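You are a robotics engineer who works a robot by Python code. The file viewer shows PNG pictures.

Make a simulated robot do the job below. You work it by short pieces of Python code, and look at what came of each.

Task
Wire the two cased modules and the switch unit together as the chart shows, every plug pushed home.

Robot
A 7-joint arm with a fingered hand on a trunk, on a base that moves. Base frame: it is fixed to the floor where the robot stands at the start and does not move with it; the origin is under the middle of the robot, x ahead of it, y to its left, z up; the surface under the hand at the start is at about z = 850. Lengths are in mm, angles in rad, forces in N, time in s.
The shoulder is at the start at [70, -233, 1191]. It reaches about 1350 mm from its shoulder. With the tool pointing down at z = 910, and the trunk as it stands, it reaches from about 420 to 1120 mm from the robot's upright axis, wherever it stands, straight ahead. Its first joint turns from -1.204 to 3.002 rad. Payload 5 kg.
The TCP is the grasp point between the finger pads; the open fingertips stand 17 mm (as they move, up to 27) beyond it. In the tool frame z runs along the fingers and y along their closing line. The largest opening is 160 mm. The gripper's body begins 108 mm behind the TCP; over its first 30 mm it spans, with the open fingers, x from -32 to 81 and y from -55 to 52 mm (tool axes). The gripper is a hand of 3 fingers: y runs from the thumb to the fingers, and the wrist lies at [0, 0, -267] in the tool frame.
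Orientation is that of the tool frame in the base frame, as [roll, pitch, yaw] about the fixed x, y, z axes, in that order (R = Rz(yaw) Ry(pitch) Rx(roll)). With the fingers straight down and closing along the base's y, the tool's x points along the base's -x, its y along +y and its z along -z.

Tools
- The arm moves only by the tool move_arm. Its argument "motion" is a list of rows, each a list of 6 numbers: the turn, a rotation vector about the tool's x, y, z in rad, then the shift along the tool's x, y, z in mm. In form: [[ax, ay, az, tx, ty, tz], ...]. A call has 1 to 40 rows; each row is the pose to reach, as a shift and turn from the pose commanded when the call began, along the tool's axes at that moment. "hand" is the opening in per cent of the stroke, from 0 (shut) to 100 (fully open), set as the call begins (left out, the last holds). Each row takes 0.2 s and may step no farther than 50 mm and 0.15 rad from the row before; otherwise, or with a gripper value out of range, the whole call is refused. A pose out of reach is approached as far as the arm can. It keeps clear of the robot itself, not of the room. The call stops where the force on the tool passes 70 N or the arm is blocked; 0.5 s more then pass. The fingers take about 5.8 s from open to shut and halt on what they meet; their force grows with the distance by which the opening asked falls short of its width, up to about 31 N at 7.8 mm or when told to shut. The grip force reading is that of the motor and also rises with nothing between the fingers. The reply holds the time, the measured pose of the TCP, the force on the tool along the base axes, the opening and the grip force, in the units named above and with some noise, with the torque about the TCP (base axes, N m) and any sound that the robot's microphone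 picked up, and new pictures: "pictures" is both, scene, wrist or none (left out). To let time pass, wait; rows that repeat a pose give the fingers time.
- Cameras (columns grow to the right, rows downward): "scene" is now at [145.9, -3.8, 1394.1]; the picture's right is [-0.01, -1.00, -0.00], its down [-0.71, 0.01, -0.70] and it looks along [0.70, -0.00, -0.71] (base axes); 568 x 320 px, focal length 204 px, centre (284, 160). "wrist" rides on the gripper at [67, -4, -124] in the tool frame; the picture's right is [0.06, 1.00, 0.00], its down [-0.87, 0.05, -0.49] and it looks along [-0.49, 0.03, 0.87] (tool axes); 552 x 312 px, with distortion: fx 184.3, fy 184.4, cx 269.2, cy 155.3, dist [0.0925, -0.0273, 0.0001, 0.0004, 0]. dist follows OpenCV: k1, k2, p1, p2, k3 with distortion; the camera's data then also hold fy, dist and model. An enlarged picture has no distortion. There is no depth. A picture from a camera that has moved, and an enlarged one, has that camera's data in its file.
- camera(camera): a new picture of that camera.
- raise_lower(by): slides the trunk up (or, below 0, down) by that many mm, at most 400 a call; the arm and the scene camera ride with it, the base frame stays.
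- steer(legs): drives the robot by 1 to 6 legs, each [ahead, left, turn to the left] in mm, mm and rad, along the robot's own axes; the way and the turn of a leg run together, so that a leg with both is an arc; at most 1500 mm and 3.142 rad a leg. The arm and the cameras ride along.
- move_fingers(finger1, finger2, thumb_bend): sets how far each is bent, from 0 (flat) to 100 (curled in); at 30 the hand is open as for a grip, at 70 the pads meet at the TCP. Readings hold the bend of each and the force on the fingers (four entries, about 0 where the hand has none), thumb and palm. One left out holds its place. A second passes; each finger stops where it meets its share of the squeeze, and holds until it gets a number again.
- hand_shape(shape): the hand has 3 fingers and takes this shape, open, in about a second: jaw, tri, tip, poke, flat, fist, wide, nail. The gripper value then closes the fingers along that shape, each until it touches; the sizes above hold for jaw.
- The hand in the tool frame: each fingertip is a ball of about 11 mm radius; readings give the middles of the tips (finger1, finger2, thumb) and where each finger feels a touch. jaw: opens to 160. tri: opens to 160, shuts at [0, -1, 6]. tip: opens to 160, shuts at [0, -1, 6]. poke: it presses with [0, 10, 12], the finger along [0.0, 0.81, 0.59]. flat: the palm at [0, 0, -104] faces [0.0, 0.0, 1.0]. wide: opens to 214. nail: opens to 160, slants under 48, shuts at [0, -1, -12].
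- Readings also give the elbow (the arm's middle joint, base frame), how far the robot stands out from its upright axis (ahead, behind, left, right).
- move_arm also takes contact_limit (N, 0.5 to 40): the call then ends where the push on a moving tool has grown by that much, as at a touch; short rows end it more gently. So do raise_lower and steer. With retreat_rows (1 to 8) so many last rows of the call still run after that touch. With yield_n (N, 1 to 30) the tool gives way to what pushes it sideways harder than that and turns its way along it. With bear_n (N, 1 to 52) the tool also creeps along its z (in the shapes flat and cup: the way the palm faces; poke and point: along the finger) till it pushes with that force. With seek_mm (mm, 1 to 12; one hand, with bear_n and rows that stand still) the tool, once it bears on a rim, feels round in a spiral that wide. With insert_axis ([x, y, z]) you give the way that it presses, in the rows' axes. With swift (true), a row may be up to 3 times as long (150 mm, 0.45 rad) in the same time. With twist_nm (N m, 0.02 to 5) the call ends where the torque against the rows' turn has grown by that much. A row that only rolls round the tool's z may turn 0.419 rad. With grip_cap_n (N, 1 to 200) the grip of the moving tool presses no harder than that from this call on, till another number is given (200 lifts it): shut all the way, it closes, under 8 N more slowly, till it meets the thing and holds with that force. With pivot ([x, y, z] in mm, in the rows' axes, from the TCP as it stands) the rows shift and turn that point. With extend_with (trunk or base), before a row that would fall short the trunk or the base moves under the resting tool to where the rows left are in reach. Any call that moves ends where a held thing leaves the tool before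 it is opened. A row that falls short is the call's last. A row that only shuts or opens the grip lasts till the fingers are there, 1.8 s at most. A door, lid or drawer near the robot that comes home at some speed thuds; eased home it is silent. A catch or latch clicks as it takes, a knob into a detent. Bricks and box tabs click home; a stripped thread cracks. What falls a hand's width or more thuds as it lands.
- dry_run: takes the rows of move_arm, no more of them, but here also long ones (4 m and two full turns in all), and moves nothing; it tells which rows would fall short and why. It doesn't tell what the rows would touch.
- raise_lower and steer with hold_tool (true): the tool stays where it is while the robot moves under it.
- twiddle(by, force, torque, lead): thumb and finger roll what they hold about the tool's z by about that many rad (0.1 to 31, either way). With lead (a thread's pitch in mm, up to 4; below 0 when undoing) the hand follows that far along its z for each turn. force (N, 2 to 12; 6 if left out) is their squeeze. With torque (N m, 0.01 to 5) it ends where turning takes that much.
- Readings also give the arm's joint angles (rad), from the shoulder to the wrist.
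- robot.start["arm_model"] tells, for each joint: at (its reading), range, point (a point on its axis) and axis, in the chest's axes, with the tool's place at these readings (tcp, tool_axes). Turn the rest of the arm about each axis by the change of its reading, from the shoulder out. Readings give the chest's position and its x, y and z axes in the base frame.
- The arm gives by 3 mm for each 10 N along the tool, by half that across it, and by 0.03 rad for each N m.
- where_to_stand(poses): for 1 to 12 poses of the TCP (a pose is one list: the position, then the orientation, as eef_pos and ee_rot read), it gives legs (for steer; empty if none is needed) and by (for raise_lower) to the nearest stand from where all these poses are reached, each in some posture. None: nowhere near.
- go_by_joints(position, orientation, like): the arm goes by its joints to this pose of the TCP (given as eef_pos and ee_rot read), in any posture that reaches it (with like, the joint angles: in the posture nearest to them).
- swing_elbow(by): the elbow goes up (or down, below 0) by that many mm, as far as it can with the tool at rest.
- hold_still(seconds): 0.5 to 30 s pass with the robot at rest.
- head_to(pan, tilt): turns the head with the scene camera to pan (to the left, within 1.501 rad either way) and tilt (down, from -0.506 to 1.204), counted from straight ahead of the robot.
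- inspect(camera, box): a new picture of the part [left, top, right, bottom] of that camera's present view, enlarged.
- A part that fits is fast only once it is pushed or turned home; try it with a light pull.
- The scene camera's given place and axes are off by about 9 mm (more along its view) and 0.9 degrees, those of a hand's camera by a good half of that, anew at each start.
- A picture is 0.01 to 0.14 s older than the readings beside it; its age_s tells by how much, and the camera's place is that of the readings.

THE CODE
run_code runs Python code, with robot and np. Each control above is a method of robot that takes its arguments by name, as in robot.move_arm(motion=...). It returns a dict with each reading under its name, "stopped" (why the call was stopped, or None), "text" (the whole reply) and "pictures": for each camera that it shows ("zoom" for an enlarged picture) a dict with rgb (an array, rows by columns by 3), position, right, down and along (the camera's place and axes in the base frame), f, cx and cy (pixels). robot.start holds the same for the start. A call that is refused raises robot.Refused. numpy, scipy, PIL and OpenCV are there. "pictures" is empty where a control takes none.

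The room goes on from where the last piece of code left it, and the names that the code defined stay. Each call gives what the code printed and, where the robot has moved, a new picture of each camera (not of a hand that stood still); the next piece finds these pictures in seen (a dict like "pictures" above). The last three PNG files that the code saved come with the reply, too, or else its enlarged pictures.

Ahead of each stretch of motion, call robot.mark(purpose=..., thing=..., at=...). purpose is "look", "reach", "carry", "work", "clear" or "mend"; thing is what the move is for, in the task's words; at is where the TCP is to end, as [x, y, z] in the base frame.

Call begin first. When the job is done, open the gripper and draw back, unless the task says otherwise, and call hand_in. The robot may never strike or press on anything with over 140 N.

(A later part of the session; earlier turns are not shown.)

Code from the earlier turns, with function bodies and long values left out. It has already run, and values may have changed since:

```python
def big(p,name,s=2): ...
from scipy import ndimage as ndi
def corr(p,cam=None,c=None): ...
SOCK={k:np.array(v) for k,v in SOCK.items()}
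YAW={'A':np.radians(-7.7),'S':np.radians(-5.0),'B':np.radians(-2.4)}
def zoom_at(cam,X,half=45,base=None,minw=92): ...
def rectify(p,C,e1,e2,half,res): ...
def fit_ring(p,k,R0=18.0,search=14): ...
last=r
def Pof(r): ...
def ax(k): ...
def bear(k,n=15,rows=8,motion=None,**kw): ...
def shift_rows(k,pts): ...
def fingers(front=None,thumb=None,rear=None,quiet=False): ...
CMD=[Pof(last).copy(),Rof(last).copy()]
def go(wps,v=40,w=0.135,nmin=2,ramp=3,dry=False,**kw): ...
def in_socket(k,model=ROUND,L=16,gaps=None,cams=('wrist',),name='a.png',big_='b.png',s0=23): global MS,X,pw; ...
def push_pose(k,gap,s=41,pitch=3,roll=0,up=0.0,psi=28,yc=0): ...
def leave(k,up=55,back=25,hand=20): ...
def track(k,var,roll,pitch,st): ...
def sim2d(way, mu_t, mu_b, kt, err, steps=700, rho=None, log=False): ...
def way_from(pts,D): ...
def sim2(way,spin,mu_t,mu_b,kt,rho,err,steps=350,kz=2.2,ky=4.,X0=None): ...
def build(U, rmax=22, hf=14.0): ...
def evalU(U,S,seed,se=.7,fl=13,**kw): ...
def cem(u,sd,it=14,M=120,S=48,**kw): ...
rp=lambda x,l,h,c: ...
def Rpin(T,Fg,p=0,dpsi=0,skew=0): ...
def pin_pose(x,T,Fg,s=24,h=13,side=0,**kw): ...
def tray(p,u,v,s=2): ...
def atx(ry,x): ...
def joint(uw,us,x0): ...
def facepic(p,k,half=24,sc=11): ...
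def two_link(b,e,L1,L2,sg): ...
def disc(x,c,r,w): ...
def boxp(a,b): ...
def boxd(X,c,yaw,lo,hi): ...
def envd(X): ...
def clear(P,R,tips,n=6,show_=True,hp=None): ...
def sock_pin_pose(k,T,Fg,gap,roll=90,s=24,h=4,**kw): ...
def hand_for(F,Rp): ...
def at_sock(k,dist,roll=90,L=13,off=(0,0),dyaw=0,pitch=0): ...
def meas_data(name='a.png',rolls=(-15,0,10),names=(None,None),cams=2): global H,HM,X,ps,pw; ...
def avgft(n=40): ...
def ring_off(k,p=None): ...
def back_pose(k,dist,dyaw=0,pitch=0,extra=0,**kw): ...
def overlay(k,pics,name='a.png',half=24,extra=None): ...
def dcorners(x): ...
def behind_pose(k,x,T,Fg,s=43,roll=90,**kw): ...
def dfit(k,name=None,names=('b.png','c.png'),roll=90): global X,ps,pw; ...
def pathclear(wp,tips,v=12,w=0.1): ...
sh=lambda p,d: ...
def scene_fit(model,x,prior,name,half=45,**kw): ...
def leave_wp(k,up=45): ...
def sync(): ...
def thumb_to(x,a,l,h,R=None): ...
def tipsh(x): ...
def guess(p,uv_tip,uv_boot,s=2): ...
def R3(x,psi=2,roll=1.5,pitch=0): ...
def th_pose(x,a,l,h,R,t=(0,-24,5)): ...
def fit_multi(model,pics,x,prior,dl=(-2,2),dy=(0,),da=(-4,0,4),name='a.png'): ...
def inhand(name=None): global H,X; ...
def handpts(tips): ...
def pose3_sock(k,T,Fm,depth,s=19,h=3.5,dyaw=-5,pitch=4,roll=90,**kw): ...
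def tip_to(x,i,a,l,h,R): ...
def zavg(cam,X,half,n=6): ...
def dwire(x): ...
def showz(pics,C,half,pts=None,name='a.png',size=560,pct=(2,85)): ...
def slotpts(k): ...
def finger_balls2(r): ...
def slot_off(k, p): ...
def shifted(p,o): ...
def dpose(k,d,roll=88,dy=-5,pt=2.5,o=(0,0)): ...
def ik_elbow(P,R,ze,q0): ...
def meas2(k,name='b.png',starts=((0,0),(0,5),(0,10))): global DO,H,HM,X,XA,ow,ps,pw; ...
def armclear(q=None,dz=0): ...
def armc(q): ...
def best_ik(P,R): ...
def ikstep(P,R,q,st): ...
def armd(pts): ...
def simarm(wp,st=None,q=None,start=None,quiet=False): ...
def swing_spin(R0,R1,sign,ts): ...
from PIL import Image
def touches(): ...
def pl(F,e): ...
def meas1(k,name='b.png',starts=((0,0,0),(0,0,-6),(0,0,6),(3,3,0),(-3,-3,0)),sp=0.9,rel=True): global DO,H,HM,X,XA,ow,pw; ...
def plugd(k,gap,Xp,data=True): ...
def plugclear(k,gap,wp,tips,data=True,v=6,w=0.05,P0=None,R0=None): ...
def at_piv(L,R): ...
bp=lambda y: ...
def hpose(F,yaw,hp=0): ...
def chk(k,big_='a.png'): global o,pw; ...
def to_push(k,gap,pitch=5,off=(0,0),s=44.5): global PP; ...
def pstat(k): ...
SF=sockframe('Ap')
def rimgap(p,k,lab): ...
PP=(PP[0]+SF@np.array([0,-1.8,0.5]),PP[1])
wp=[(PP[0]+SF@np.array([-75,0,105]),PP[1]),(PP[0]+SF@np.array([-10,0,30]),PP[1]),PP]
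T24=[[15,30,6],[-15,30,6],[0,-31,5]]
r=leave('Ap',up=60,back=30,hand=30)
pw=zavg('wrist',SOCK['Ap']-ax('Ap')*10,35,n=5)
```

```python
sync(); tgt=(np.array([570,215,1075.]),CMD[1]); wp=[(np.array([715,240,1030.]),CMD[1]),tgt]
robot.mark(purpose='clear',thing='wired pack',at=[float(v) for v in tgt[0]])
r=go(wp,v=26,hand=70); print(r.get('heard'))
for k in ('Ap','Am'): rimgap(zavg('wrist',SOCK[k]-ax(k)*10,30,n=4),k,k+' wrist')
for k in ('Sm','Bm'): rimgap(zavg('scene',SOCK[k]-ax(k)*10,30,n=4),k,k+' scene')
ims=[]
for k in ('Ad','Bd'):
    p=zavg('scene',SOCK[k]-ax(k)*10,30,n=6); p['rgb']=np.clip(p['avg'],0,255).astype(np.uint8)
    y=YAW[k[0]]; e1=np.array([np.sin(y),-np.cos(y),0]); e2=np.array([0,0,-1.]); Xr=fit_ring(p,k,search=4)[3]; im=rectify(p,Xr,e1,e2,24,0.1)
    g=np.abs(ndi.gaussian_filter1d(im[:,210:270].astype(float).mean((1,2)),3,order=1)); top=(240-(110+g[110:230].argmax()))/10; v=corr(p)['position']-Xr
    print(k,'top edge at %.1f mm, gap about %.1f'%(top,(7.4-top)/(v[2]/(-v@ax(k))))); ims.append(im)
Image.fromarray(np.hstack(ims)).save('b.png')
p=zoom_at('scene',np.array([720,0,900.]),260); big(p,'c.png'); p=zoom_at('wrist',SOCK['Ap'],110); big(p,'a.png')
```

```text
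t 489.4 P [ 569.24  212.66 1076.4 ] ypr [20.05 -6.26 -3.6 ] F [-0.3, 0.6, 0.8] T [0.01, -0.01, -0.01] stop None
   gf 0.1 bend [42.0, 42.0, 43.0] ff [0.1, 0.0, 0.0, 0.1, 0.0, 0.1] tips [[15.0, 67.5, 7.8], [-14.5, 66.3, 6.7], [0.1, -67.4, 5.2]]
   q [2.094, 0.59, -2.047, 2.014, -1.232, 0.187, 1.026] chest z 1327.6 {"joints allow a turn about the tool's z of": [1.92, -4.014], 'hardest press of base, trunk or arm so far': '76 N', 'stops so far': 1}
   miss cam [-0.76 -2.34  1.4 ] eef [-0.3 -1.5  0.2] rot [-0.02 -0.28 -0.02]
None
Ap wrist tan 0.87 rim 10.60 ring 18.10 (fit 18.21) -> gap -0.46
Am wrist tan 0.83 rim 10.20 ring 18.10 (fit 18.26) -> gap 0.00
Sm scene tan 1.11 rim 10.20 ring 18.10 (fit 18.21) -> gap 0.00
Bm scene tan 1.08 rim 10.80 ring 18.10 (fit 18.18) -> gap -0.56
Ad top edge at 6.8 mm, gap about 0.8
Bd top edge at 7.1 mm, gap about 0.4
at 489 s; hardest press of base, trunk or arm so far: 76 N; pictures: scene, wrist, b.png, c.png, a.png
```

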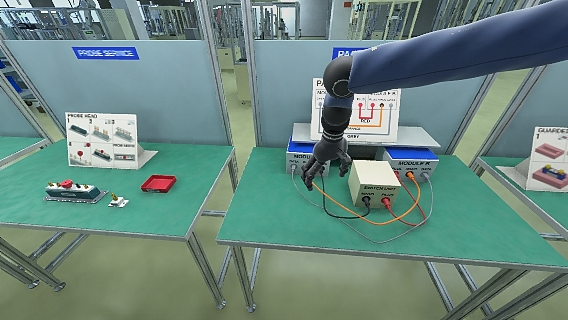

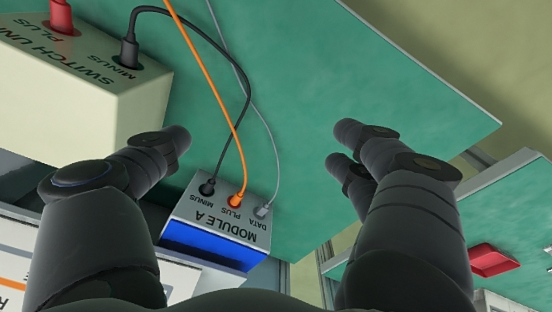

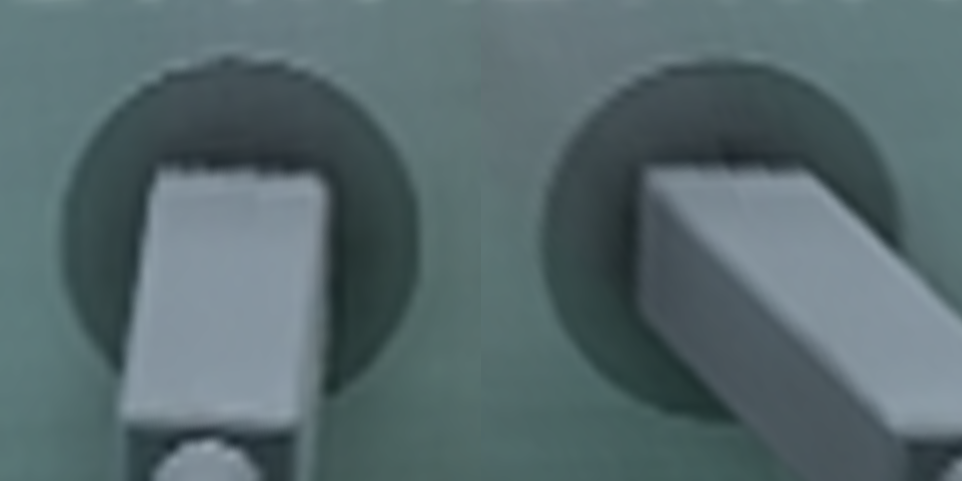

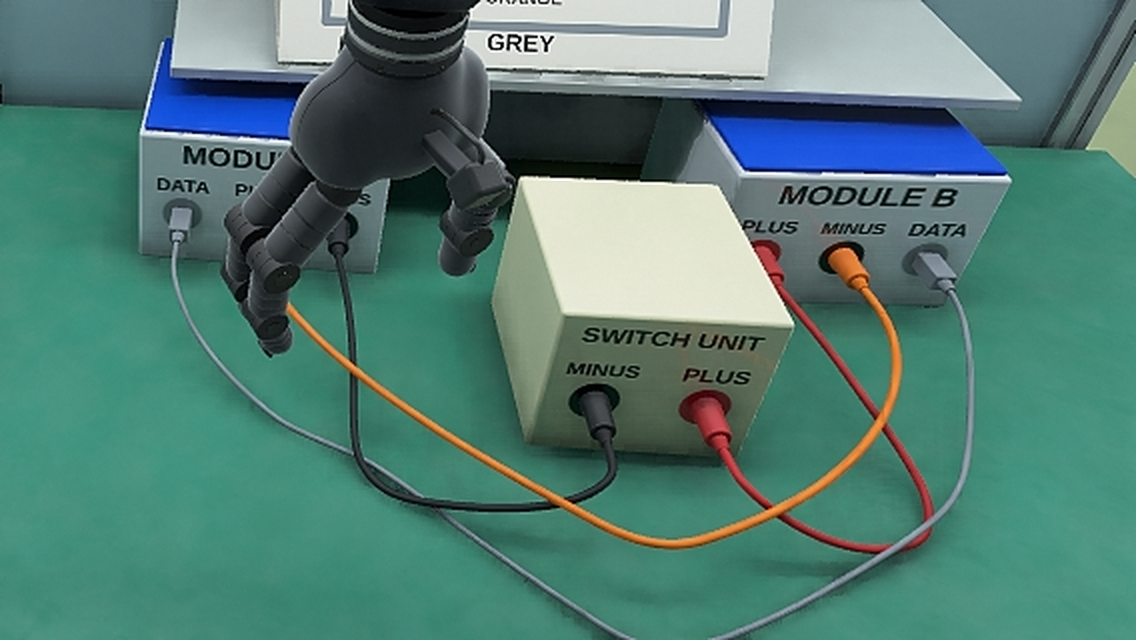

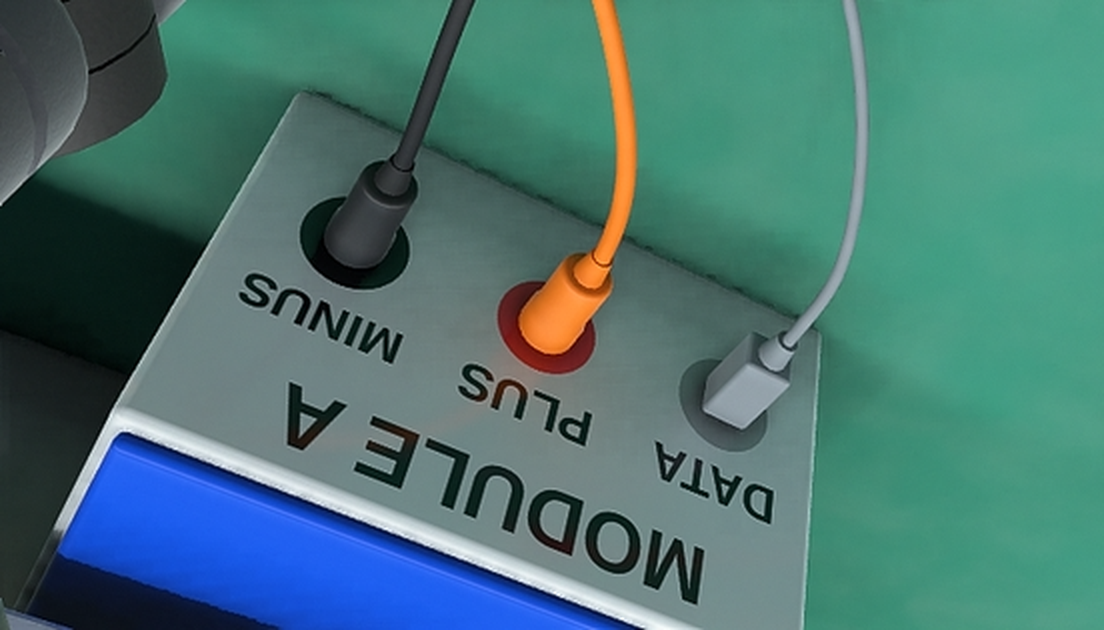

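Request:
hand_in()

```text
Handed in.
```

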